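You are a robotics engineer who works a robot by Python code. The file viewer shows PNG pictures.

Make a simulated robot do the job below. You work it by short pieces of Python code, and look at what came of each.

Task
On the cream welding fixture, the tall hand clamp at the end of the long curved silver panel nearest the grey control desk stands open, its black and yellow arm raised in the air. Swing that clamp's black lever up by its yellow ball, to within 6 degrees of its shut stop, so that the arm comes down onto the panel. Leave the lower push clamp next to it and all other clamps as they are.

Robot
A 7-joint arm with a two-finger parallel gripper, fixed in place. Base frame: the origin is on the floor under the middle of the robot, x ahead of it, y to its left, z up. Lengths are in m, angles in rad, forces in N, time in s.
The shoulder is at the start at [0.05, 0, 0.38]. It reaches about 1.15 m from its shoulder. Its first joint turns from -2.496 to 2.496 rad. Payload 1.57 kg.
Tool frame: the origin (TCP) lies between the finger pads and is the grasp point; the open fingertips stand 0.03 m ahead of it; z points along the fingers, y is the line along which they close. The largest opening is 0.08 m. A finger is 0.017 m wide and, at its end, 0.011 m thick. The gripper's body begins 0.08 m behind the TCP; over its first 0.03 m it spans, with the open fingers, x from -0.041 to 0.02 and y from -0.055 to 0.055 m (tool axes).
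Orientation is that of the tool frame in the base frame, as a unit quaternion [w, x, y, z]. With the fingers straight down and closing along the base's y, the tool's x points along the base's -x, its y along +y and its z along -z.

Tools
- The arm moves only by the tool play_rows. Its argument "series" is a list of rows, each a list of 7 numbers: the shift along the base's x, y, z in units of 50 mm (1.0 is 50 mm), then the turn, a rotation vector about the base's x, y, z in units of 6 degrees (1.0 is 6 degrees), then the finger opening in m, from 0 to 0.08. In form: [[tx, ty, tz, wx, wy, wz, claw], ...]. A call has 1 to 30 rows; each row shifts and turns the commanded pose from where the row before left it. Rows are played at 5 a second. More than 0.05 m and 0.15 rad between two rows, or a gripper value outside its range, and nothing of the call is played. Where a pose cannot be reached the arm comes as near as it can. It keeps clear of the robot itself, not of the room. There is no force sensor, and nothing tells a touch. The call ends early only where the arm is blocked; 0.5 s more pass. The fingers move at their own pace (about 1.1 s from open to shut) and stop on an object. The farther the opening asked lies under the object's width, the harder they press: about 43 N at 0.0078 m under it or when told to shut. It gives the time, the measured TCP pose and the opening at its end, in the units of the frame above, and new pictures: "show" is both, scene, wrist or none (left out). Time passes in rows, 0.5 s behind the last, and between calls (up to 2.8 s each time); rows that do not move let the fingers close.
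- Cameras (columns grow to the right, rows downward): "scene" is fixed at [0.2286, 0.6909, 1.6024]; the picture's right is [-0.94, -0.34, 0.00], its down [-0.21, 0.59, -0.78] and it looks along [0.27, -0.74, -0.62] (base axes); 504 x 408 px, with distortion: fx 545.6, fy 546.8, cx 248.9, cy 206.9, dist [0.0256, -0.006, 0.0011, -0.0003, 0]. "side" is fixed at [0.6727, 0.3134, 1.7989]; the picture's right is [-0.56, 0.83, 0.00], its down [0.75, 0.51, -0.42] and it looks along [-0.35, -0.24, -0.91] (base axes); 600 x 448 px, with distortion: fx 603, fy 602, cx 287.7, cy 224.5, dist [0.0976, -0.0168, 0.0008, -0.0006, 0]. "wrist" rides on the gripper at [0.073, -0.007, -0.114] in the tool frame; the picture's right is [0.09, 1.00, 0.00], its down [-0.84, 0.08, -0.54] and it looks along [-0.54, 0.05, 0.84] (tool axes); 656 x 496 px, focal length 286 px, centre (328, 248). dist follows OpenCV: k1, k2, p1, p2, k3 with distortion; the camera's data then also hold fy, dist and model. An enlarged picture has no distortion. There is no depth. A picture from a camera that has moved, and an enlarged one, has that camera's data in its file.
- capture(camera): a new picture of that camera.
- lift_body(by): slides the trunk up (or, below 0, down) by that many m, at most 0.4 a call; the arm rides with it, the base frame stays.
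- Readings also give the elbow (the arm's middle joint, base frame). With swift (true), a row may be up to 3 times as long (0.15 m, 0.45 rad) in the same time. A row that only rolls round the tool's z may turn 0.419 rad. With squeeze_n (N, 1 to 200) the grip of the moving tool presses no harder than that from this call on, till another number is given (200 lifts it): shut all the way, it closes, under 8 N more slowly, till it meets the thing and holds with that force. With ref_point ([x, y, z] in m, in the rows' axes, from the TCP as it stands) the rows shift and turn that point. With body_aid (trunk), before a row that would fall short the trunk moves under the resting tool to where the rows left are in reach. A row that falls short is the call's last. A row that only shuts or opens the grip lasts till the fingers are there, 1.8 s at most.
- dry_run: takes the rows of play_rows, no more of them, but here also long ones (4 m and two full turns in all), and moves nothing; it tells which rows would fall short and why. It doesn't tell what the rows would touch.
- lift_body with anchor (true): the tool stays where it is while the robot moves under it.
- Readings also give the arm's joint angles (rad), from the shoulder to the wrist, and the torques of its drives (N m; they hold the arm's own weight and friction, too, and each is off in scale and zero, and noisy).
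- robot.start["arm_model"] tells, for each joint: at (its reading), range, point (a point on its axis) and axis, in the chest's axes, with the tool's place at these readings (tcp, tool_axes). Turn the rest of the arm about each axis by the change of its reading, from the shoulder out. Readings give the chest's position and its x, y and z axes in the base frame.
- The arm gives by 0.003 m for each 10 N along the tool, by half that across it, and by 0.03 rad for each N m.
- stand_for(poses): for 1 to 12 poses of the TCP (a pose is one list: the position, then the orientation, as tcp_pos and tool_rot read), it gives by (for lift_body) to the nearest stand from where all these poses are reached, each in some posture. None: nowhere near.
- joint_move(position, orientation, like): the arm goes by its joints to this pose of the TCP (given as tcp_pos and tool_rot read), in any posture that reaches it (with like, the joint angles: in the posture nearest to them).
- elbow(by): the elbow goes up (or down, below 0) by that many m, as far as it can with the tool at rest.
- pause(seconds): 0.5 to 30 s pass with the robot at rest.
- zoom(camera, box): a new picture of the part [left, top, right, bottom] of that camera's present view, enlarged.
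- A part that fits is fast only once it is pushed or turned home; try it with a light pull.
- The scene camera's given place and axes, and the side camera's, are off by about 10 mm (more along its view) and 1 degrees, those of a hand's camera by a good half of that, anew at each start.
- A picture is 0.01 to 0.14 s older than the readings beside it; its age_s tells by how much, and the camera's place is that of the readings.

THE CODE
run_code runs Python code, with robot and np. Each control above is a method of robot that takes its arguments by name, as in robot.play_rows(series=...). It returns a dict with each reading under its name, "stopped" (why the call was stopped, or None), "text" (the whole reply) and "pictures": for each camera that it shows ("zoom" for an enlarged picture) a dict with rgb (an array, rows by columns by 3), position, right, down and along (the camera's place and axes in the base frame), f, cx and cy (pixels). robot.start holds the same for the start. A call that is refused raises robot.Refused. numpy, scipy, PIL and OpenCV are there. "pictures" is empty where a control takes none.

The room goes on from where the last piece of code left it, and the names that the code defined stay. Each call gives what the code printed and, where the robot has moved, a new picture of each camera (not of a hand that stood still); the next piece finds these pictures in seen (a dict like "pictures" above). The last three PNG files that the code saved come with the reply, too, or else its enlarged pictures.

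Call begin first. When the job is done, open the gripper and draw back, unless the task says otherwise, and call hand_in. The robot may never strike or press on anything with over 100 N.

Request:
begin()

```text
The code runs in /workdir/runs/start0.
t: 0.0
tcp_pos: [0.3952, -0.0375, 0.7375]
tool_rot: [0.0, 0.001, 1.0, 0.0]
grip_width: 0.0799
joint angles: [0.04, -0.016, 0.037, 0.33, -0.077, 0.623, -0.059]
joint torques: [-0.12, -8.23, -1.08, -4.82, -0.11, -0.1, 0.0]
elbow: [0.1558, -0.0218, 0.9946]
trunk travel left (down, up): [-0.1, 0.11]
chest position: [0.0005, 0.0014, 0.4653]
chest axes: [[1.0, 0.0, -0.0004], [0.0, 1.0, -0.0008], [0.0004, 0.0008, 1.0]]
at 0 s; pictures: scene, wrist, side
```

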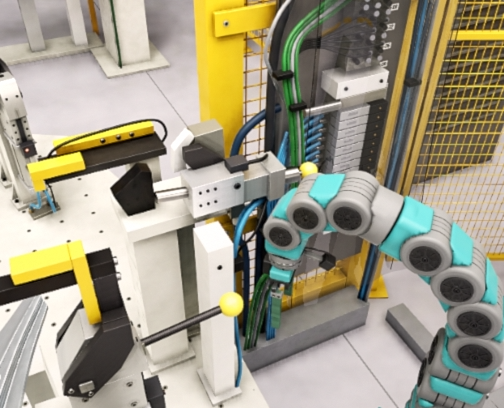

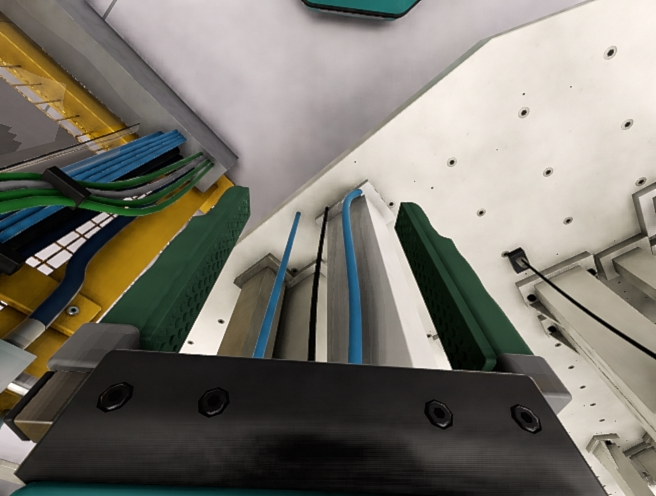

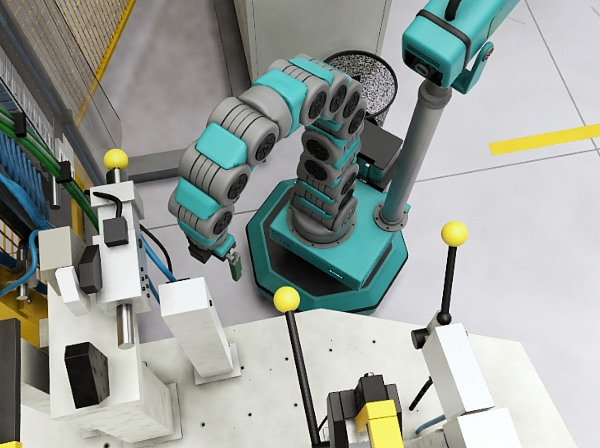

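```python
print(robot.start.keys())
for k,v in robot.start.items():
    if k!='pictures': print(k, v)
for c,p in robot.start['pictures'].items():
    print(c,{k:(v if k!='rgb' else v.shape) for k,v in p.items()})
from PIL import Image
for c in ['scene','side']:
    im=Image.fromarray(robot.start['pictures'][c]['rgb']); im=im.resize((im.width*2,im.height*2),Image.LANCZOS); im.save(f'{c}_big.png')
```

```text
dict_keys(['stopped', 'text', 't', 'tcp_pos', 'tool_rot', 'grip_width', 'joint angles', 'joint torques', 'elbow', 'trunk travel left (down, up)', 'chest position', 'chest axes', 'pictures', 'arm_model'])
stopped None
text t: 0.0
tcp_pos: [0.3952, -0.0375, 0.7375]
tool_rot: [0.0, 0.001, 1.0, 0.0]
grip_width: 0.0799
joint angles: [0.04, -0.016, 0.037, 0.33, -0.077, 0.623, -0.059]
joint torques: [-0.12, -8.23, -1.08, -4.82, -0.11, -0.1, 0.0]
elbow: [0.1558, -0.0218, 0.9946]
trunk travel left (down, up): [-0.1, 0.11]
chest position: [0.0005, 0.0014, 0.4653]
chest axes: [[1.0, 0.0, -0.0004], [0.0, 1.0, -0.0008], [0.0004, 0.0008, 1.0]]
t 0.0
tcp_pos [0.3952, -0.0375, 0.7375]
tool_rot [0.0, 0.001, 1.0, 0.0]
grip_width 0.0799
joint angles [0.04, -0.016, 0.037, 0.33, -0.077, 0.623, -0.059]
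joint torques [-0.12, -8.23, -1.08, -4.82, -0.11, -0.1, 0.0]
elbow [0.1558, -0.0218, 0.9946]
trunk travel left (down, up) [-0.1, 0.11]
chest position [0.0005, 0.0014, 0.4653]
chest axes [[1.0, 0.0, -0.0004], [0.0, 1.0, -0.0008], [0.0004, 0.0008, 1.0]]
arm_model {'at': [0.03979, -0.01553, 0.037, 0.32934, -0.07732, 0.62326, -0.05934], 'range': [[-2.46091, 2.46091], [-0.41888, 0.64577], [-0.62832, 0.62832], [-0.29671, 0.64577], [-2.86234, 2.86234], [-0.68068, 0.68068], [-3.00197, 3.00197]], 'point': [[0.0498, -0.0003, -0.0847], [0.0464, -0.0004, 0.1442], [0.0395, -0.0029, 0.2879], [0.1549, -0.0251, 0.5296], [0.2235, -0.0292, 0.5508], [0.3939, -0.0393, 0.4881], [0.3939, -0.0392, 0.4281]], 'axis': [[0.0004, 0.0008, -1.0], [0.1195, 2.9976, 0.0024], [1.9962, -0.0797, 0.0942], [0.145, 3.9862, 0.2983], [0.9538, -0.0568, 0.2951], [0.1775, 2.9947, 0.0025], [0.0005, 0.0008, -1.0]], 'slides': [False, False, False, False, False, False, False], 'tcp': [0.394, -0.0391, 0.2731], 'tool_axes': [[-1.0, -0.0001, -0.0005], [-0.0001, 1.0, 0.0008], [0.0005, 0.0008, -1.0]]}
scene {'position': array([0.2286, 0.6909, 1.6024]), 'right': array([-0.9407, -0.3392,  0.    ]), 'down': array([-0.2116,  0.587 , -0.7814]), 'along': array([ 0.265 , -0.7351, -0.624 ]), 'f': 545.6, 'cx': 248.9, 'cy': 206.9, 'fy': 546.8, 'dist': array([ 0.0256, -0.006 ,  0.0011, -0.0003,  0.    ]), 'model': 'radial', 'age_s': 0.084, 'rgb': (408, 504, 3)}
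wrist {'position': array([ 0.3213, -0.0454,  0.8516]), 'right': array([-0.092 ,  0.9957, -0.0015]), 'down': array([0.8375, 0.0782, 0.5408]), 'along': array([ 0.5386,  0.0485, -0.8412]), 'f': 285.5, 'cx': 328.0, 'cy': 248.0, 'age_s': 0.033, 'rgb': (496, 656, 3)}
side {'position': array([0.6727, 0.3134, 1.7989]), 'right': array([-0.5594,  0.8289,  0.    ]), 'down': array([ 0.7512,  0.507 , -0.4227]), 'along': array([-0.3504, -0.2365, -0.9063]), 'f': 603.0, 'cx': 287.7, 'cy': 224.5, 'fy': 602.0, 'dist': array([ 0.0976, -0.0168,  0.0008, -0.0006,  0.    ]), 'model': 'radial', 'age_s': 0.114, 'rgb': (448, 600, 3)}
at 0 s; pictures: scene_big.png, side_big.png
```

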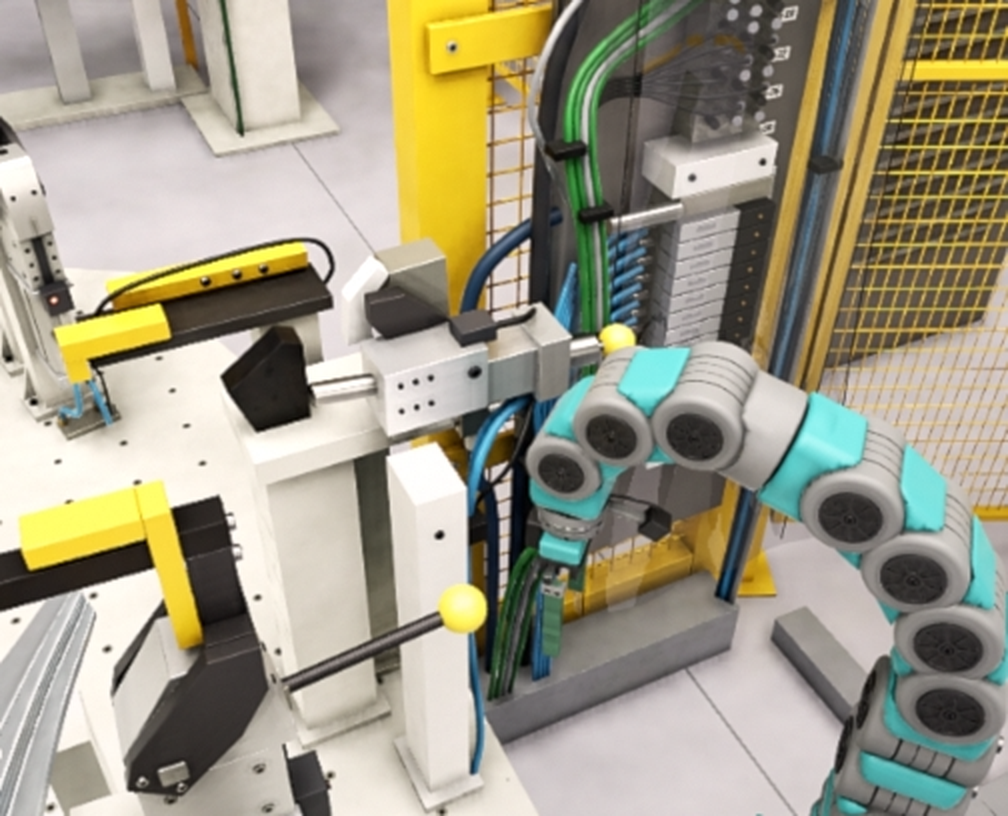

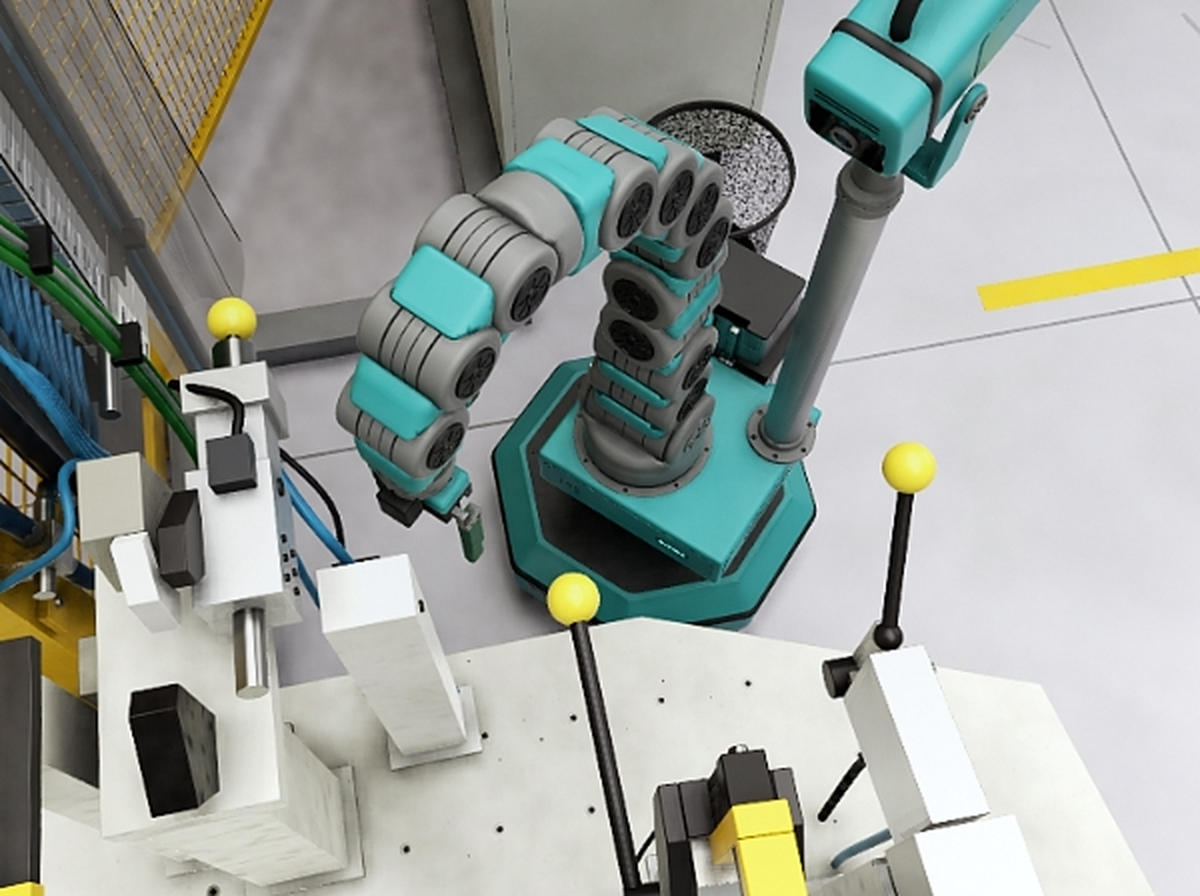

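```python
z1=robot.zoom(camera='scene',box=[0,220,260,408])
z2=robot.zoom(camera='side',box=[240,200,540,448])
print(z1['text']); print({k:v for k,v in z1['pictures']['zoom'].items() if k!='rgb'}, z1['pictures']['zoom']['rgb'].shape)
print({k:v for k,v in z2['pictures']['zoom'].items() if k!='rgb'}, z2['pictures']['zoom']['rgb'].shape)
```

```text
1.95 times; it has an f, cx and cy of its own
{'position': array([0.2286, 0.6909, 1.6024]), 'right': array([-0.9407, -0.3392,  0.    ]), 'down': array([-0.2116,  0.587 , -0.7814]), 'along': array([ 0.265 , -0.7351, -0.624 ]), 'f': 1063.2, 'cx': 482.2, 'cy': 5.7, 'age_s': 0.084} (408, 504, 3)
{'position': array([0.6727, 0.3134, 1.7989]), 'right': array([-0.5594,  0.8289,  0.    ]), 'down': array([ 0.7512,  0.507 , -0.4227]), 'along': array([-0.3504, -0.2365, -0.9063]), 'f': 1098.8, 'cx': 116.9, 'cy': 44.6, 'age_s': 0.114} (447, 600, 3)
at 0 s; pictures: 002_zoom.png, 003_zoom.png
```

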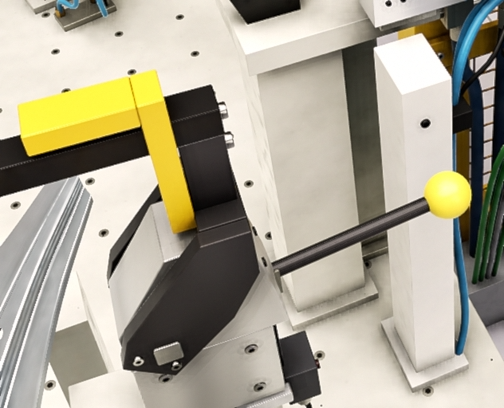

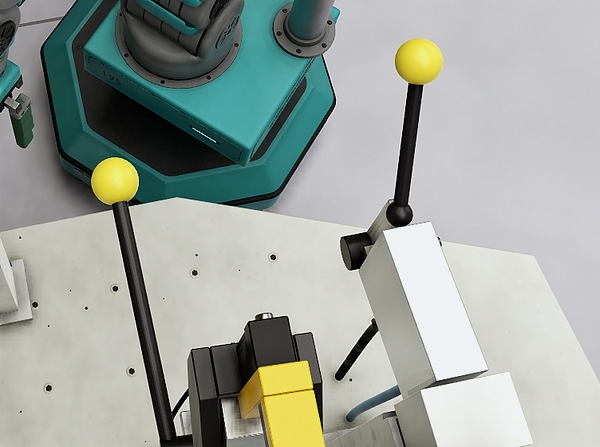

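```python
import cv2
from scipy.spatial.transform import Rotation as Rot
def ray(p,u,v):
    K=np.array([[p['f'],0,p['cx']],[0,p.get('fy',p['f']),p['cy']],[0,0,1.]])
    d=np.array(p.get('dist',np.zeros(5)),float)
    x,y=cv2.undistortPoints(np.array([[[u,v]]],float),K,d)[0,0]
    r=x*np.array(p['right'])+y*np.array(p['down'])+np.array(p['along'])
    return np.array(p['position'],float), r/np.linalg.norm(r)
def tri(*rays):
    A=np.zeros((3,3));b=np.zeros(3)
    for o,d in rays:
        M=np.eye(3)-np.outer(d,d);A+=M;b+=M@o
    X=np.linalg.solve(A,b)
    return X,[float(np.linalg.norm(np.cross(X-o,d))) for o,d in rays]
def proj(p,X):
    X=np.array(X,float)-p['position']
    c=np.array([X@p['right'],X@p['down'],X@p['along']])
    K=np.array([[p['f'],0,p['cx']],[0,p.get('fy',p['f']),p['cy']],[0,0,1.]])
    d=np.array(p.get('dist',np.zeros(5)),float)
    return cv2.projectPoints(c.reshape(1,3),np.zeros(3),np.zeros(3),K,d)[0].ravel()
def balls(p,minA=40):
    hsv=cv2.cvtColor(p['rgb'],cv2.COLOR_RGB2HSV)
    m=((hsv[...,0]>20)&(hsv[...,0]<38)&(hsv[...,1]>70)&(hsv[...,2]>110)).astype(np.uint8)
    cs,_=cv2.findContours(m,cv2.RETR_EXTERNAL,cv2.CHAIN_APPROX_NONE)
    out=[]
    for c in cs:
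        A=cv2.contourArea(c)
        if A<minA: continue
        (x,y),r=cv2.minEnclosingCircle(c)
        if A/(np.pi*r*r)>0.7: out.append((round(x,1),round(y,1),round(r,1),round(A/(np.pi*r*r),2)))
    return out
P0=robot.start['pictures']
sc,sd=P0['scene'],P0['side']
print(balls(sc),balls(sd))
Z1=z1['pictures']['zoom'];Z2=z2['pictures']['zoom']
print(balls(Z1),balls(Z2))
print('mid',tri(ray(sc,231.5,304),ray(sd,286.7,299.3)))
print('left',tri(ray(sc,309,170),ray(sd,116,159.5)))
print('lever root',tri(ray(Z1,278,269),ray(Z2,168,440)))
print('post top',tri(ray(sc,219,221),ray(sd,159,286)))
print('yellow top corner',tri(ray(Z1,156,70),ray(Z2,258,367)))
```

```text
[(230.8, 303.7, 12.9, 0.89)] [(286.0, 299.3, 13.3, 0.89), (454.0, 233.5, 13.5, 0.89), (115.5, 159.5, 13.0, 0.78)]
[(447.8, 195.0, 24.9, 0.91)] [(114.4, 180.8, 24.1, 0.94), (418.4, 60.8, 24.0, 0.94)]
mid (array([0.44740269, 0.15990534, 0.95138521]), [0.0016634030272161065, 0.0016634030272160683])
left (array([ 0.41661379, -0.17893627,  0.99068009]), [0.00020102993965982638, 0.00020102993965983028])
lever root (array([0.56689971, 0.28296971, 0.93681184]), [0.02622241246199079, 0.026222412461990946])
post top (array([ 0.53632822, -0.00348003,  0.96493194]), [0.0002603722155140714, 0.00026037221551406783])
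yellow top corner (array([0.55606945, 0.32635239, 1.19404253]), [0.00268712970553902, 0.0026871297055389275])
at 0 s; pictures: none, as the robot has not moved
```

```python
def plane(p,a,b):
    o,d1=ray(p,*a);_,d2=ray(p,*b);n=np.cross(d1,d2);n/=np.linalg.norm(n);return n,n@o
n1,c1=plane(Z1,(428,205),(278,269)); n2,c2=plane(Z2,(121,205),(168,440))
d=np.cross(n1,n2);d/=np.linalg.norm(d);print(d, np.degrees(np.arccos(abs(n1@n2))))
def hit(r,n,c):
    o,dd=r;return o+dd*(c-n@o)/(n@dd)
print(hit(ray(Z1,278,269),n2,c2),hit(ray(Z2,168,440),n1,c1), hit(ray(Z1,428,205),n2,c2))
z3=robot.zoom(camera='scene',box=[40,290,190,408])
z4=robot.zoom(camera='side',box=[280,340,430,448])
z5=robot.zoom(camera='scene',box=[0,0,504,408])
```

```text
[ 0.70159698  0.70662592 -0.09187756] 41.72059429560609
[0.54893857 0.26360031 0.93649407] [0.58576641 0.30069213 0.93167128] [0.4607002  0.17472947 0.94804932]
at 0 s; pictures: 004_zoom.png, 005_zoom.png, 006_zoom.png
```

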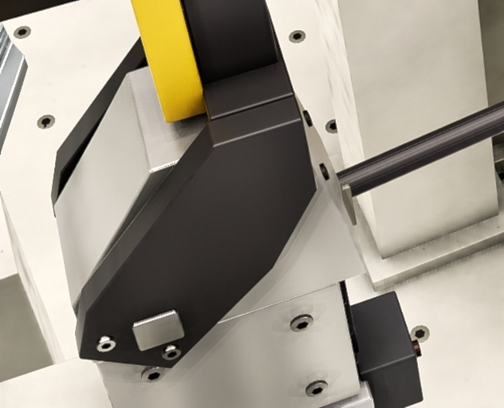

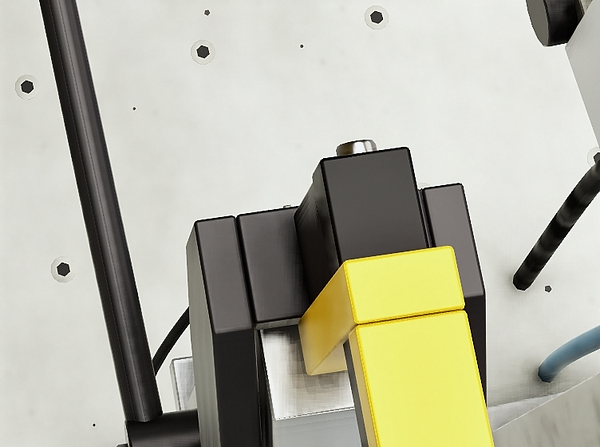

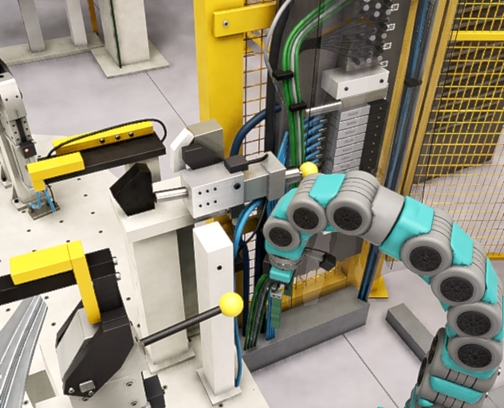

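```python
a=np.array([1,1,0])/2**.5; b=np.array([-1,1,0])/2**.5; up=np.array([0,0,1.])
Pv=np.array([0.587,0.302,0.932]); L=0.2
def R_of(pitch,flip=False,yaw=45):
    # pitch: degrees below horizontal
    aa=np.array([np.cos(np.radians(yaw)),np.sin(np.radians(yaw)),0]); bb=np.cross(up,aa)
    z=aa*np.cos(np.radians(pitch))-up*np.sin(np.radians(pitch))
    y=-bb if flip else bb
    return np.column_stack([np.cross(y,z),y,z])
def quat(R):
    q=Rot.from_matrix(R).as_quat();return [float(q[3]),*map(float,q[:3])]
def Rq(q): return Rot.from_quat([q[1],q[2],q[3],q[0]]).as_matrix()
def arc(th,r=None): 
    t=np.radians(th);return Pv+(r or L)*(-a*np.cos(t)+up*np.sin(t))
cur=dict(robot.start)
def rows_between(p0,R0,p1,R1,claw,step=0.03,astep=6,n=None):
    dp=np.array(p1)-p0; rv=Rot.from_matrix(R1@R0.T).as_rotvec()
    if n is None: n=max(1,int(np.ceil(max(np.linalg.norm(dp)/step,np.degrees(np.linalg.norm(rv))/astep))))
    return [[*map(float,dp/n/0.05),*map(float,np.degrees(rv)/n/6),claw] for _ in range(n)]
for flip in [False,True]:
  for pitch in [0,20,40,60]:
    out=[]
    for th in [6,45,90,120,140]:
        r=robot.stand_for(poses=[[*map(float,arc(th)),*quat(R_of(pitch,flip))]])
        out.append(r['text'][:70].replace('\n',' '))
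    print(flip,pitch,out)
r=robot.dry_run(series=rows_between(np.array(cur['tcp_pos']),Rq(cur['tool_rot']),arc(6)-0.1*R_of(30)[:,2],R_of(30),0.08))
print(r)
```

```text
False 0 ['by: 0.0', 'by: 0.0', 'by: 0.1', 'by: 0.1', 'by: 0.1']
False 20 ['by: 0.0', 'by: 0.1', 'by: 0.1', 'by: 0.1', 'by: 0.1']
False 40 ['by: 0.1', 'by: 0.1', 'by: None', 'by: None', 'by: None']
False 60 ['by: 0.1', 'by: None', 'by: None', 'by: None', 'by: None']
True 0 ['by: 0.0', 'by: 0.0', 'by: 0.1', 'by: 0.1', 'by: 0.1']
True 20 ['by: 0.0', 'by: 0.1', 'by: 0.1', 'by: 0.1', 'by: 0.1']
True 40 ['by: 0.1', 'by: 0.1', 'by: None', 'by: None', 'by: None']
True 60 ['by: 0.1', 'by: None', 'by: None', 'by: None', 'by: None']
{'stopped': None, 'text': 'every row is in reach', 'every row is in reach': '', 'pictures': {}}
at 0 s; pictures: scene, wrist, side
```

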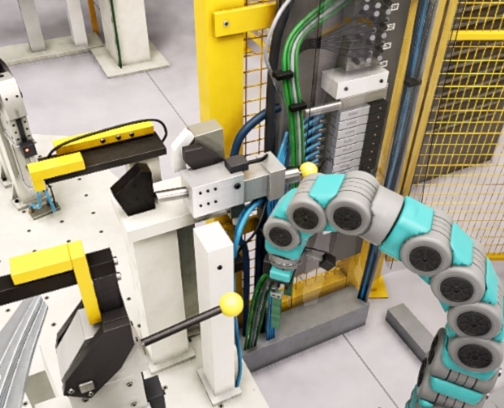

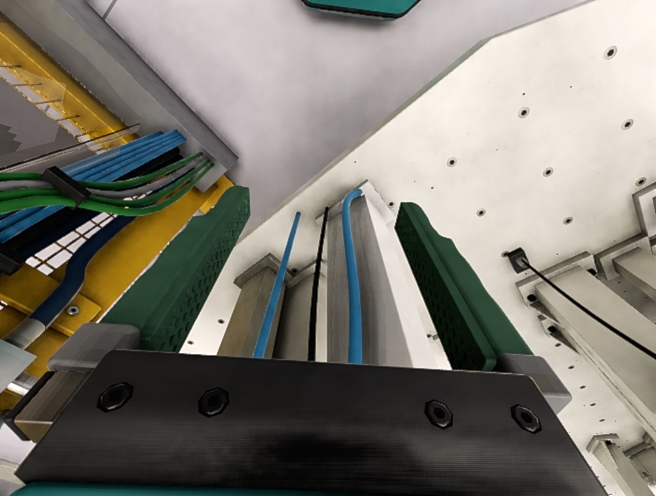

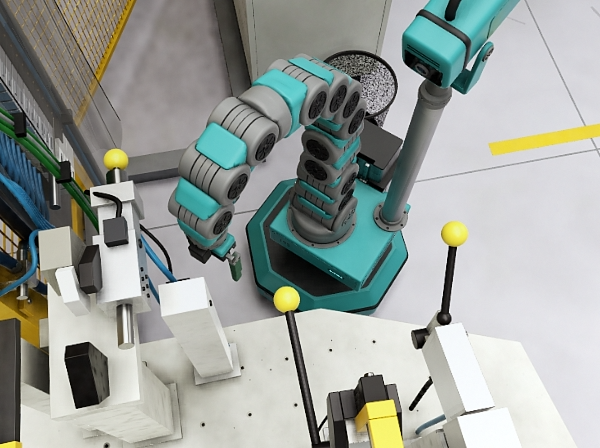

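```python
def atz(p,u,v,z):
    o,d=ray(p,u,v);return o+d*(z-o[2])/d[2]
for uv in [(159,286),(203,277),(210,307),(162,317)]: print('post',atz(sd,*uv,0.965).round(3))
for uv in [(91,189),(134,183),(143,296),(97,301)]: print('leftclamp',atz(sd,*uv,1.02).round(3))
o,d=ray(Z2,418.4,60.8); o2,d2=ray(Z2,114.4,180.8)
print('right ball',o+d*np.linalg.norm(np.array([0.4474,0.1599,0.9514])-o2)*(24.1/24.0)*(d2@Z2['along'])/(d@Z2['along']))
def show(r):
    global cur
    cur=r
    print(r['stopped'],'|',r['text'])
r=robot.lift_body(by=0.1); show(r)
```

```text
post [ 0.536 -0.004  0.965]
post [0.49  0.041 0.965]
post [0.52  0.077 0.965]
post [0.57  0.029 0.965]
leftclamp [ 0.484 -0.158  1.02 ]
leftclamp [ 0.442 -0.114  1.02 ]
leftclamp [0.568 0.009 1.02 ]
leftclamp [ 0.607 -0.037  1.02 ]
right ball [0.23549514 0.3119956  0.98934582]
None | t: 1.8
tcp_pos: [0.3947, -0.0378, 0.837]
tool_rot: [0.0, 0.001, 1.0, -0.001]
grip_width: 0.0799
joint angles: [0.042, -0.016, 0.037, 0.328, -0.077, 0.625, -0.061]
joint torques: [-0.1, -8.11, -0.89, -5.09, -0.13, -0.13, -0.05]
elbow: [0.1545, -0.0238, 1.0935]
trunk travel left (down, up): [-0.2, 0.01]
chest position: [-0.0004, 0.0002, 0.5625]
chest axes: [[1.0, 0.0, -0.0004], [0.0, 1.0, -0.0008], [0.0004, 0.0008, 1.0]]
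at 2 s; pictures: scene, wrist, side
```

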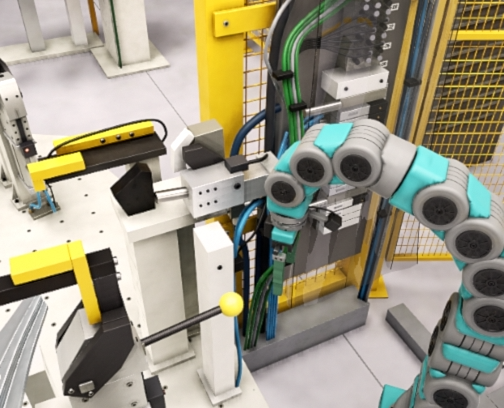

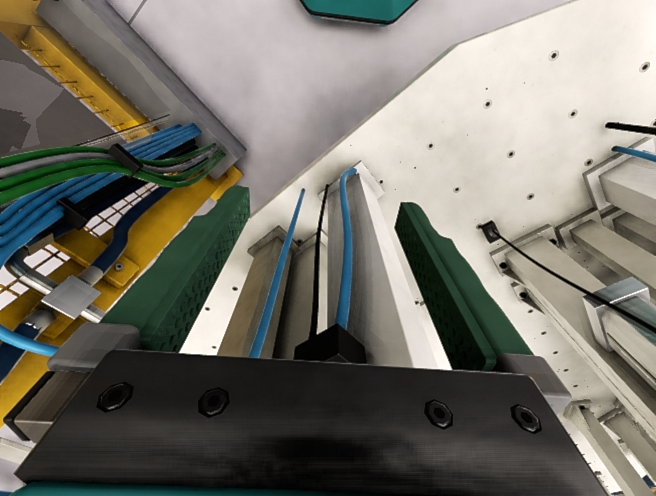

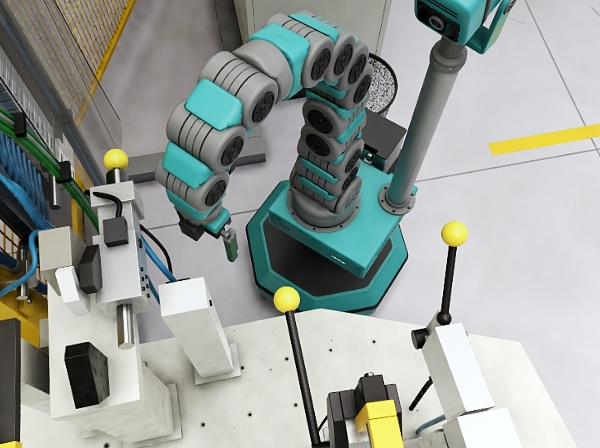

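```python
def pose(r=None):
    r=r or cur
    return np.array(r['tcp_pos']),Rq(r['tool_rot'])
def chain(wps,claw=0.08,n=None,**k):
    p,R=pose(); rows=[]
    for (p1,R1) in wps:
        rows+=rows_between(p,R,p1,R1,claw,n=n,**k); p,R=np.array(p1),R1
    return rows
for flip,yaws in [(False,[0,45]),(True,[90,45]),(True,[270,45])]:
  for pitch in [0,10,20]:
    wps=[(np.array([0.34,0.02,0.90]),R_of(90,flip,yaws[0])),(np.array([0.34,0.04,0.92]),R_of(80,flip,yaws[1])),(arc(6)-0.12*R_of(30)[:,2],R_of(30,flip))]
    wps+=[(arc(6),R_of(pitch,flip))]+[(arc(t),R_of(pitch,flip)) for t in range(20,141,15)]
    r=robot.dry_run(series=chain(wps,n=1)); print(flip,yaws,pitch,r['text'])
```

```text
False [0, 45] 0 would fall short: row 1, 2 (row 1: joint 6 at its end (1 is at the shoulder); short by 0.02 m and 0.0 rad; another posture of the arm reaches the last pose; with body_aid the robot looks for a place from which the rows are in reach)
False [0, 45] 10 would fall short: row 1, 2 (row 1: joint 6 at its end (1 is at the shoulder); short by 0.02 m and 0.0 rad; another posture of the arm reaches the last pose; with body_aid the robot looks for a place from which the rows are in reach)
False [0, 45] 20 would fall short: row 1, 2 (row 1: joint 6 at its end (1 is at the shoulder); short by 0.02 m and 0.0 rad; another posture of the arm reaches the last pose; with body_aid the robot looks for a place from which the rows are in reach)
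True [90, 45] 0 would fall short: row 1, 2 (row 1: joint 6 at its end (1 is at the shoulder); short by 0.019 m and 0.279 rad; another posture of the arm reaches the last pose; with body_aid the robot looks for a place from which the rows are in reach)
True [90, 45] 10 would fall short: row 1, 2 (row 1: joint 6 at its end (1 is at the shoulder); short by 0.019 m and 0.279 rad; another posture of the arm reaches the last pose; with body_aid the robot looks for a place from which the rows are in reach)
True [90, 45] 20 would fall short: row 1, 2 (row 1: joint 6 at its end (1 is at the shoulder); short by 0.019 m and 0.279 rad; another posture of the arm reaches the last pose; with body_aid the robot looks for a place from which the rows are in reach)
True [270, 45] 0 would fall short: row 1, 2, 3, 4 (row 1: joint 6 at its end (1 is at the shoulder); short by 0.021 m and 0.279 rad; another posture of the arm reaches the last pose; with body_aid the robot looks for a place from which the rows are in reach)
True [270, 45] 10 would fall short: row 1, 2, 3, 12, 13 (row 1: joint 6 at its end (1 is at the shoulder); short by 0.021 m and 0.279 rad; another posture of the arm reaches the last pose; with body_aid the robot looks for a place from which the rows are in reach)
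True [270, 45] 20 would fall short: row 1, 2, 3, 10, 11, 12, 13 (row 1: joint 6 at its end (1 is at the shoulder); short by 0.021 m and 0.279 rad; another posture of the arm reaches the last pose; with body_aid the robot looks for a place from which the rows are in reach)
at 2 s; pictures: scene, wrist, side
```

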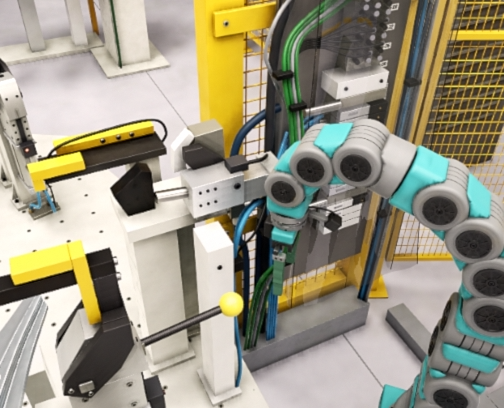

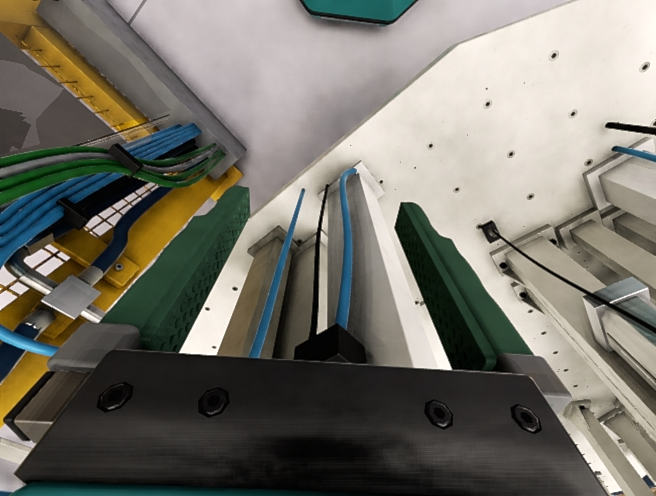

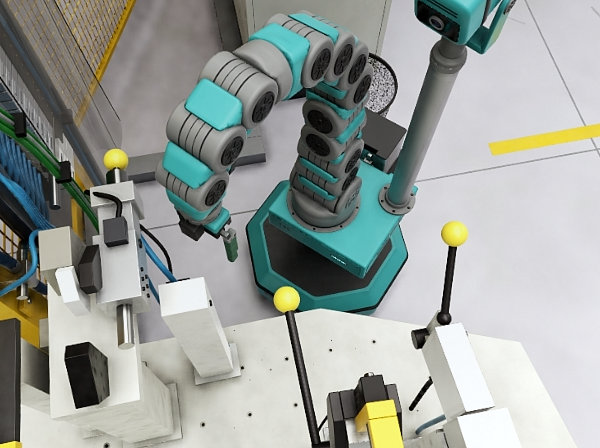

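```python
def go(wps,claw=0.08,dry=True,**k):
    kw={x:k.pop(x) for x in ['squeeze_n','show'] if x in k}
    rows=chain(wps,claw,**k)
    if dry:
        t=robot.dry_run(series=rows[:30])['text']
        if 'every row' not in t:
            print('DRY:',t); return None
    for i in range(0,len(rows),30):
        r=robot.play_rows(series=rows[i:i+30],**kw); show(r)
        if r['stopped']: break
    return r
r=go([(np.array([0.385,0.0,0.91]),R_of(65,False,10)),(np.array([0.375,0.06,1.0]),R_of(40,False,30))],step=0.02,astep=4)
```

```text
None | t: 5.8
tcp_pos: [0.3755, 0.059, 0.9992]
tool_rot: [0.407, -0.236, 0.876, 0.108]
grip_width: 0.0799
joint angles: [-0.183, -0.166, 0.152, 0.384, -0.031, 0.426, -0.318]
joint torques: [-0.17, -1.85, -1.79, -5.12, 0.34, -0.62, -0.03]
elbow: [-0.013, -0.0887, 1.0822]
joints allow a turn about the tool's z of: [1.92, -3.665]
trunk travel left (down, up): [-0.2, 0.01]
chest position: [-0.0004, 0.0002, 0.5635]
chest axes: [[1.0, 0.0, 0.0007], [0.0, 1.0, -0.0006], [-0.0007, 0.0006, 1.0]]
at 6 s; pictures: scene, wrist, side
```

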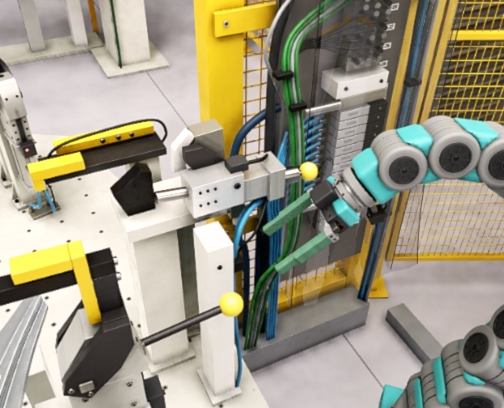

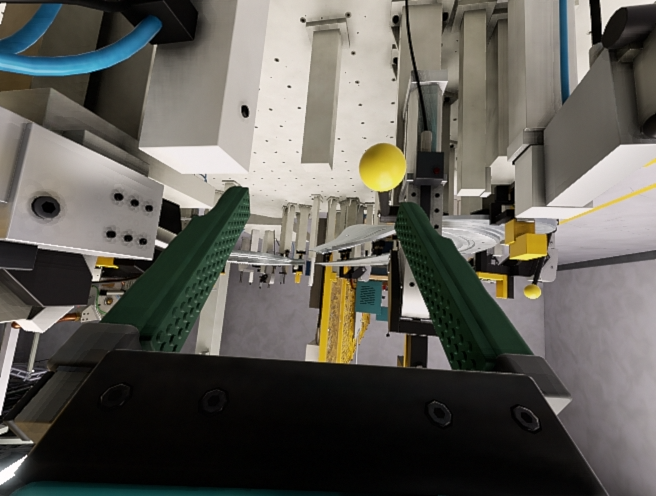

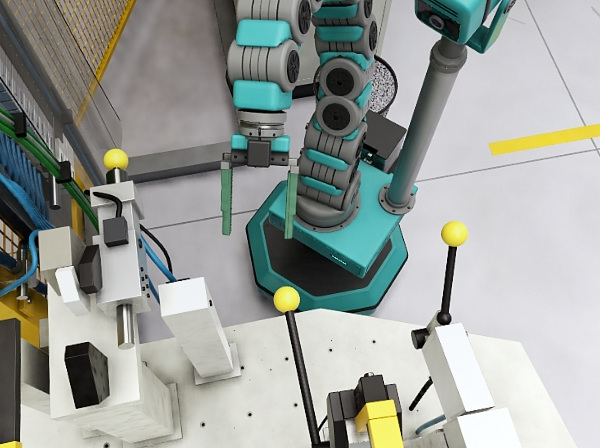

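```python
W1=seen['wrist']; print({k:v for k,v in W1.items() if k!='rgb'}); print(balls(W1))
from PIL import Image
zz=robot.zoom(camera='wrist',box=[300,100,580,370]); W1z=zz['pictures']['zoom']
Image.fromarray(W1z['rgb'][::-1,::-1]).save('w1z_rot.png')
Image.fromarray(W1['rgb'][::-1,::-1]).resize((1312,992),Image.LANCZOS).save('w1_rot.png')
bw=[x for x in balls(W1) if x[2]>15][0]
print(tri(ray(W1,*bw[:2]),ray(Z1,447.8,195),ray(Z2,114.4,180.8)))
```

```text
{'position': array([ 0.2628, -0.0151,  1.017 ]), 'right': array([-0.549 ,  0.8327, -0.0726]), 'down': array([0.0698, 0.1322, 0.9887]), 'along': array([ 0.8329,  0.5377, -0.1308]), 'f': 285.5, 'cx': 328.0, 'cy': 248.0, 'age_s': 0.027}
[(382.5, 167.0, 25.1, 0.9)]
(array([0.44447104, 0.1482468 , 0.92015407]), [0.0104789241448033, 0.015094680007264966, 0.00765980487468526])
at 6 s; pictures: w1z_rot.png, w1_rot.png
```

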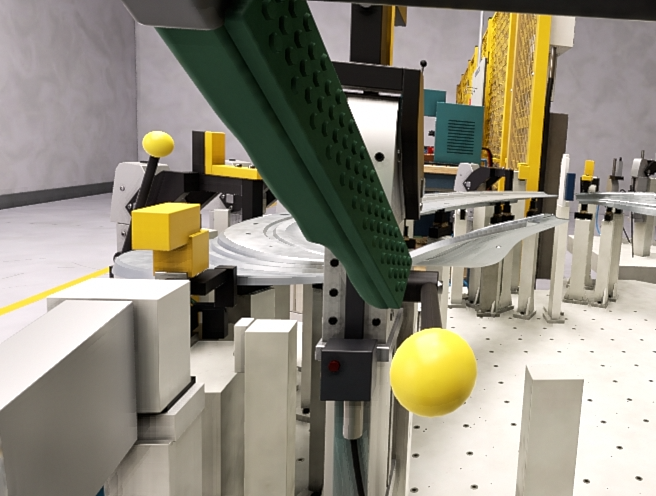

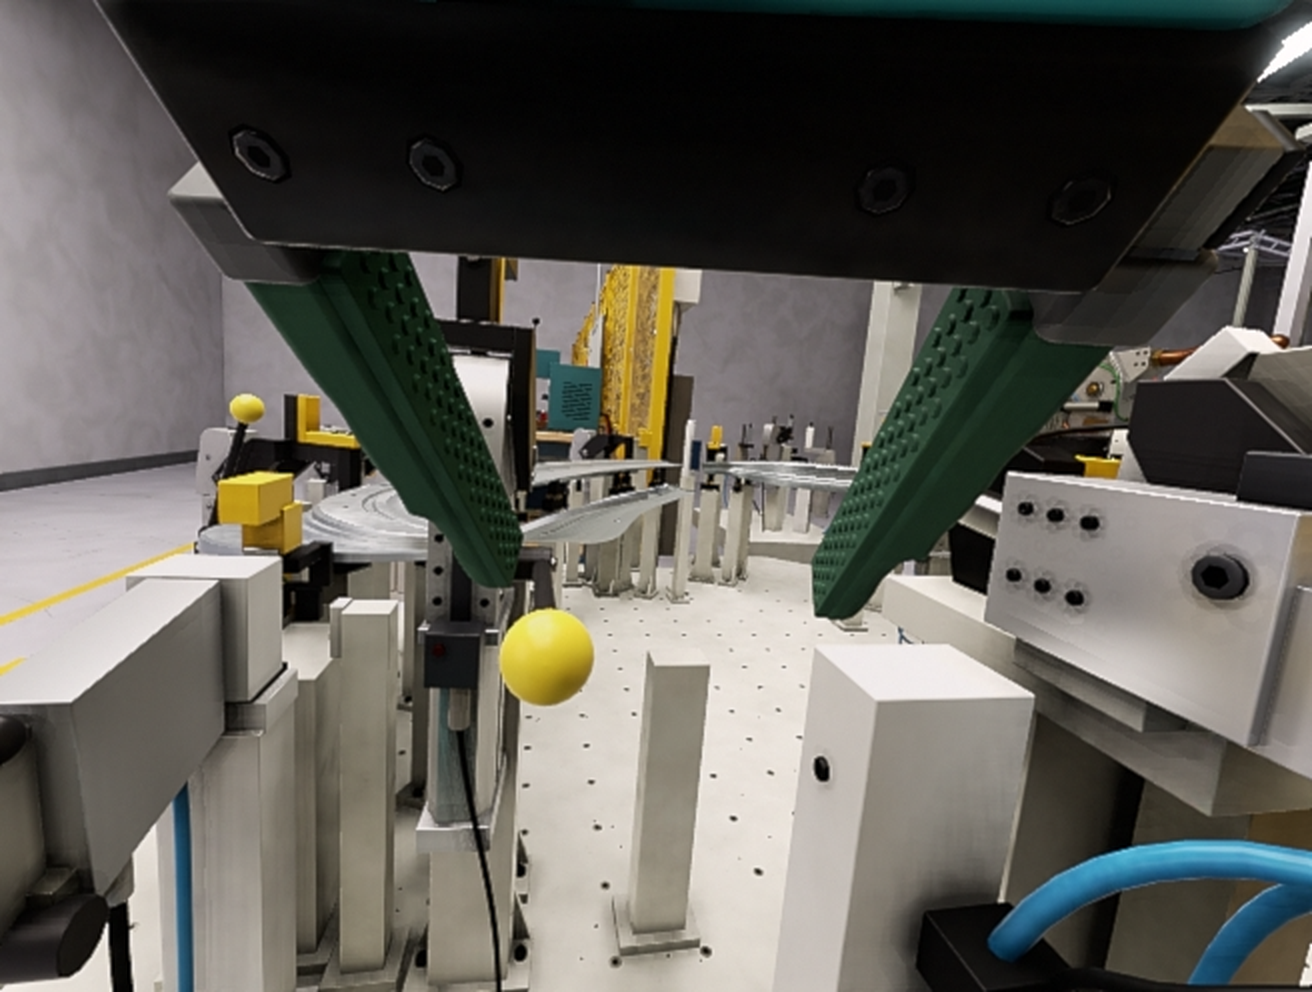

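```python
p,R=pose()
for s in [1,-1]:
    wps=[(p,R@Rot.from_rotvec([0,0,s*np.pi*k/6]).as_matrix()) for k in range(1,7)]
    print(s,robot.dry_run(series=chain(wps,n=1))['text'])
    for pitch in [0,10,20]:
        w2=wps+[(arc(6)-0.1*R_of(20)[:,2]-0.03*up,R_of(20,True)),(arc(6)-0.03*up,R_of(pitch,True))]+[(arc(t)-0.03*up,R_of(pitch,True)) for t in range(20,141,15)]
        print(s,pitch,robot.dry_run(series=chain(w2,n=1))['text'])
```

```text
1 every row is in reach
1 0 every row is in reach
1 10 every row is in reach
1 20 every row is in reach
-1 every row is in reach
-1 0 would fall short: row 7, 8, 9 (row 7: joint 3, 7 at its end (1 is at the shoulder); short by 0.005 m and 0.035 rad; another posture of the arm reaches the last pose; with body_aid the robot looks for a place from which the rows are in reach)
-1 10 would fall short: row 7, 8, 17 (row 7: joint 3, 7 at its end (1 is at the shoulder); short by 0.005 m and 0.035 rad; another posture of the arm reaches the last pose; with body_aid the robot looks for a place from which the rows are in reach)
-1 20 would fall short: row 7, 8, 15, 16, 17 (row 7: joint 3, 7 at its end (1 is at the shoulder); short by 0.005 m and 0.035 rad; another posture of the arm reaches the last pose; with body_aid the robot looks for a place from which the rows are in reach)
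at 6 s; pictures: scene, wrist, side
```

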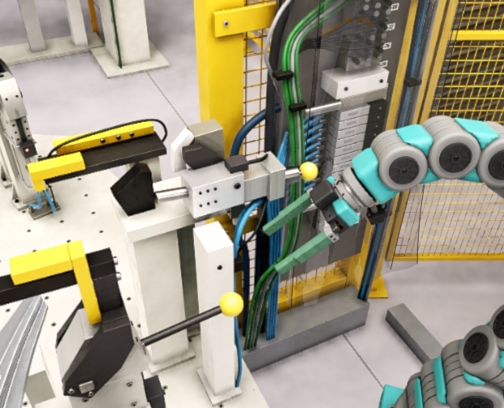

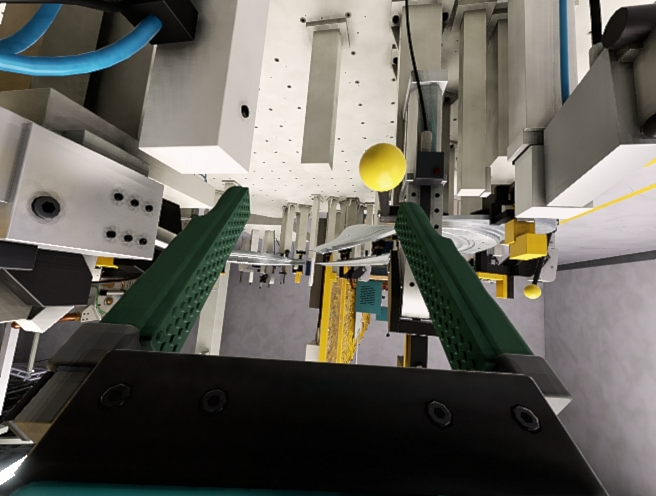

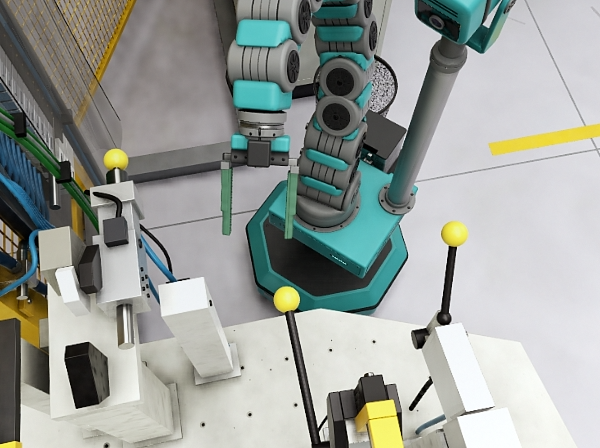

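```python
views=[W1]; fixed=[(pose(),seen['scene'],seen['side'])]
p,R=pose(); p=np.array([0.375,0.06,1.0]); Rb=R_of(40,False,30)
r=go([(p,Rb@Rot.from_rotvec([0,0,np.pi/2]).as_matrix())],astep=7)
```

```text
None | t: 8.8
tcp_pos: [0.374, 0.0586, 1.0008]
tool_rot: [0.214, 0.455, 0.784, 0.365]
grip_width: 0.0799
joint angles: [0.241, -0.157, 0.051, 0.387, 0.466, 0.461, 0.902]
joint torques: [-0.44, -1.68, 0.27, -5.1, 0.93, -0.75, -0.01]
elbow: [-0.0229, -0.0102, 1.0911]
joints allow a turn about the tool's z of: [0.349, -5.236]
trunk travel left (down, up): [-0.2, 0.01]
chest position: [-0.0004, 0.0005, 0.5634]
chest axes: [[1.0, 0.0, 0.0007], [0.0, 1.0, -0.001], [-0.0007, 0.001, 1.0]]
at 9 s; pictures: scene, wrist, side
```

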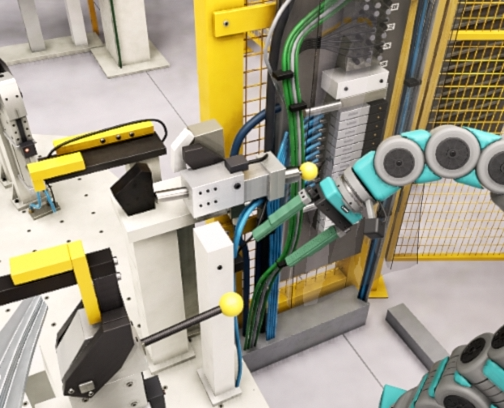

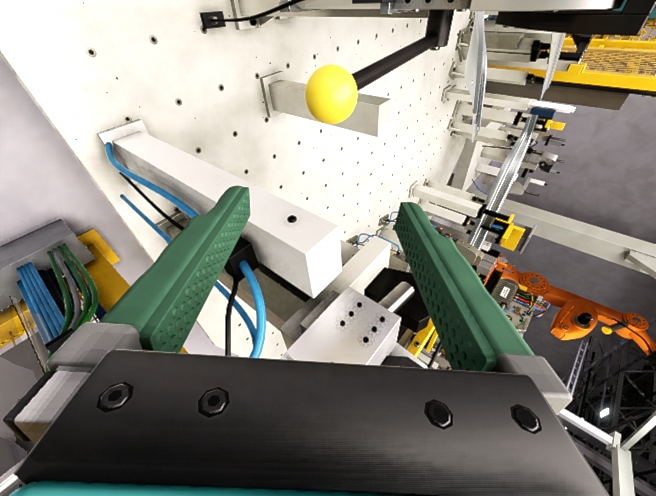

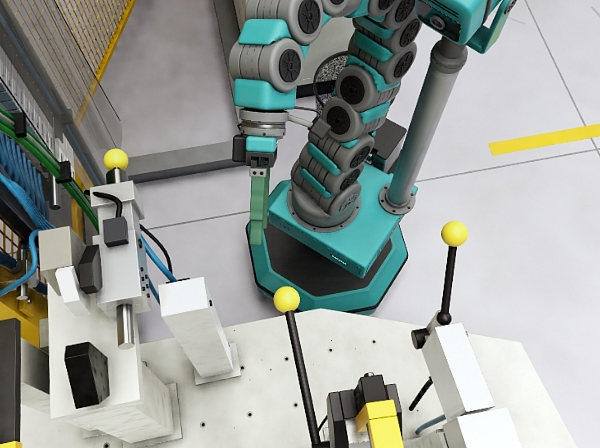

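```python
W2=seen['wrist']; views.append(W2); fixed.append((pose(),seen['scene'],seen['side']))
print(balls(W2))
bw2=[x for x in balls(W2) if x[2]>15][0]
print(tri(ray(W1,*bw[:2]),ray(W2,*bw2[:2])))
W2z=robot.zoom(camera='wrist',box=[290,0,490,150])['pictures']['zoom']
p=np.array([0.375,0.06,1.0])
for ang in [110,130,150,180]:
    print(ang,robot.dry_run(series=chain([(p,Rb@Rot.from_rotvec([0,0,np.radians(ang)]).as_matrix())]))['text'])
```

```text
[(332.4, 94.0, 30.2, 0.86)]
(array([0.45059783, 0.16120592, 0.90265549]), [0.0015452544631484567, 0.0015452544631485159])
110 every row is in reach
130 every row is in reach
150 every row is in reach
180 every row is in reach
at 9 s; pictures: scene, wrist, side, 077_zoom.png
```

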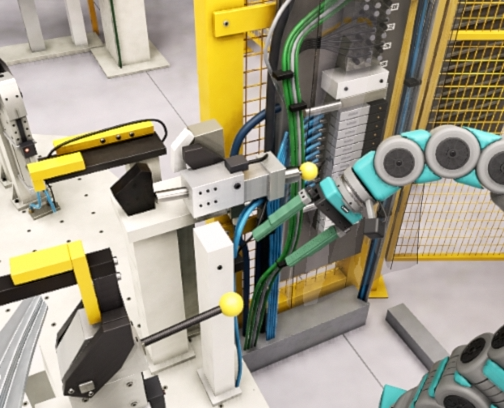

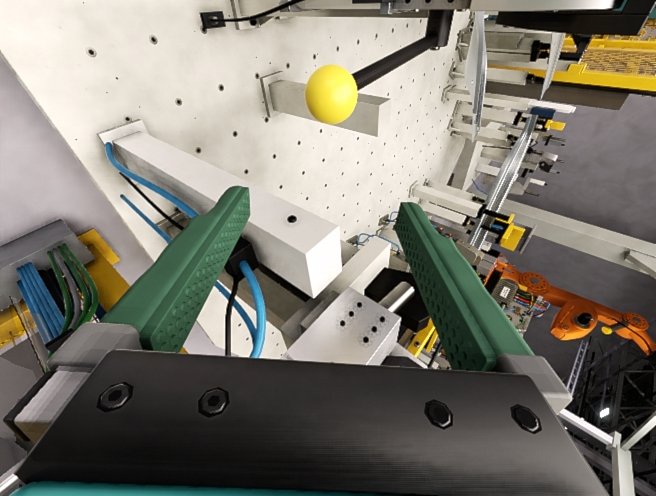

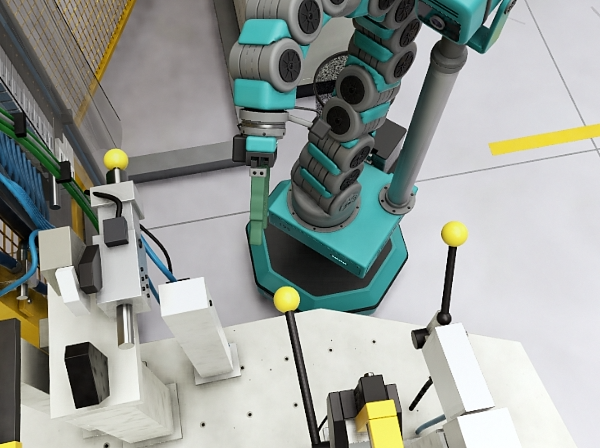

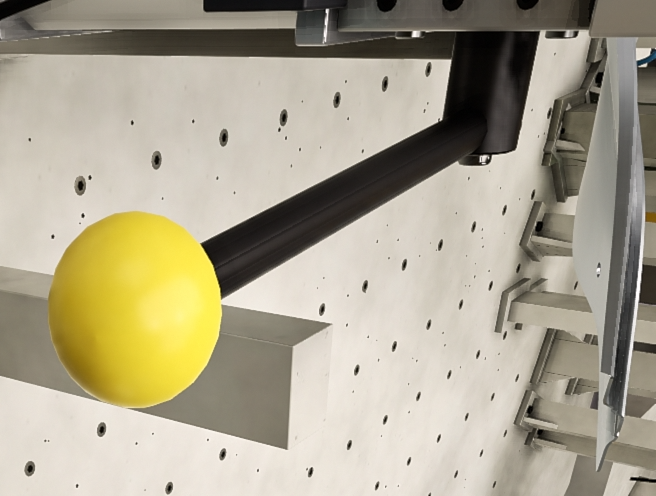

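```python
r=go([(np.array([0.37,0.06,1.0]),R_of(30,False,35)@Rot.from_rotvec([0,0,np.radians(135)]).as_matrix())],astep=5)
```

```text
None | t: 11.1
tcp_pos: [0.3692, 0.064, 1.0004]
tool_rot: [0.042, 0.662, 0.557, 0.499]
grip_width: 0.0799
joint angles: [0.415, -0.176, 0.101, 0.438, 0.67, 0.431, 1.403]
joint torques: [-0.05, -1.53, 0.12, -5.65, 1.49, -0.46, 0.06]
elbow: [-0.0397, -0.0145, 1.0754]
joints allow a turn about the tool's z of: [0.175, -5.934]
trunk travel left (down, up): [-0.2, 0.01]
chest position: [-0.0005, 0.0005, 0.5635]
chest axes: [[1.0, 0.0, 0.0008], [0.0, 1.0, -0.001], [-0.0008, 0.001, 1.0]]
at 11 s; pictures: scene, wrist, side
```

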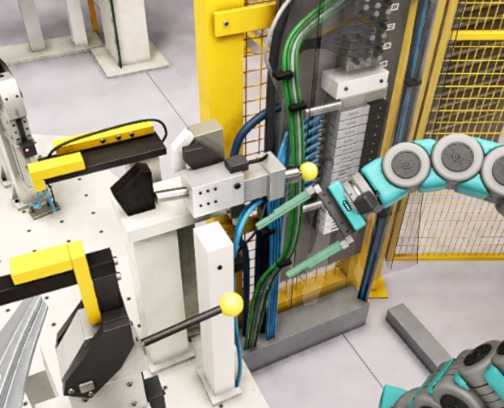

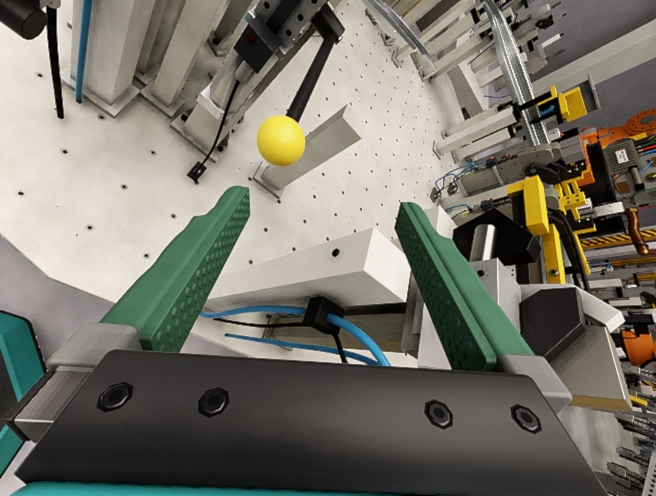

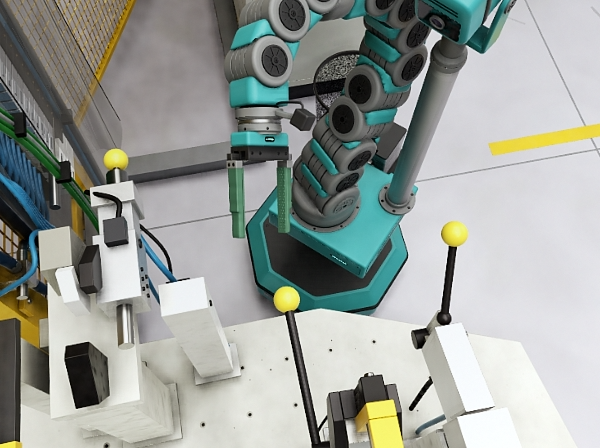

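```python
W3=seen['wrist']; views.append(W3); fixed.append((pose(),seen['scene'],seen['side']))
W3z=robot.zoom(camera='wrist',box=[200,0,440,180])['pictures']['zoom']
bw3=[x for x in balls(W3) if x[2]>15][0]; print(bw3)
print(tri(ray(W1,*bw[:2]),ray(W2,*bw2[:2]),ray(W3,*bw3[:2])))
r=go([(np.array([0.37,0.085,0.99]),R_of(12,True,42))],astep=4)
```

```text
(280.8, 140.6, 26.4, 0.9)
(array([0.45108773, 0.16388906, 0.9014631 ]), [0.00303529053914407, 0.0018365053837263601, 0.003823376968061488])
None | t: 13.7
tcp_pos: [0.3708, 0.0819, 0.9892]
tool_rot: [-0.223, 0.726, 0.28, 0.587]
grip_width: 0.0799
joint angles: [0.546, -0.197, 0.244, 0.534, 0.878, 0.353, 1.78]
joint torques: [-0.02, -1.91, -1.86, -6.72, 1.75, -0.1, 0.03]
elbow: [-0.05, -0.048, 1.0364]
joints allow a turn about the tool's z of: [0.349, -5.934]
trunk travel left (down, up): [-0.2, 0.01]
chest position: [-0.0006, 0.0004, 0.5634]
chest axes: [[1.0, 0.0, 0.001], [0.0, 1.0, -0.001], [-0.001, 0.001, 1.0]]
at 14 s; pictures: scene, wrist, side, 086_zoom.png
```

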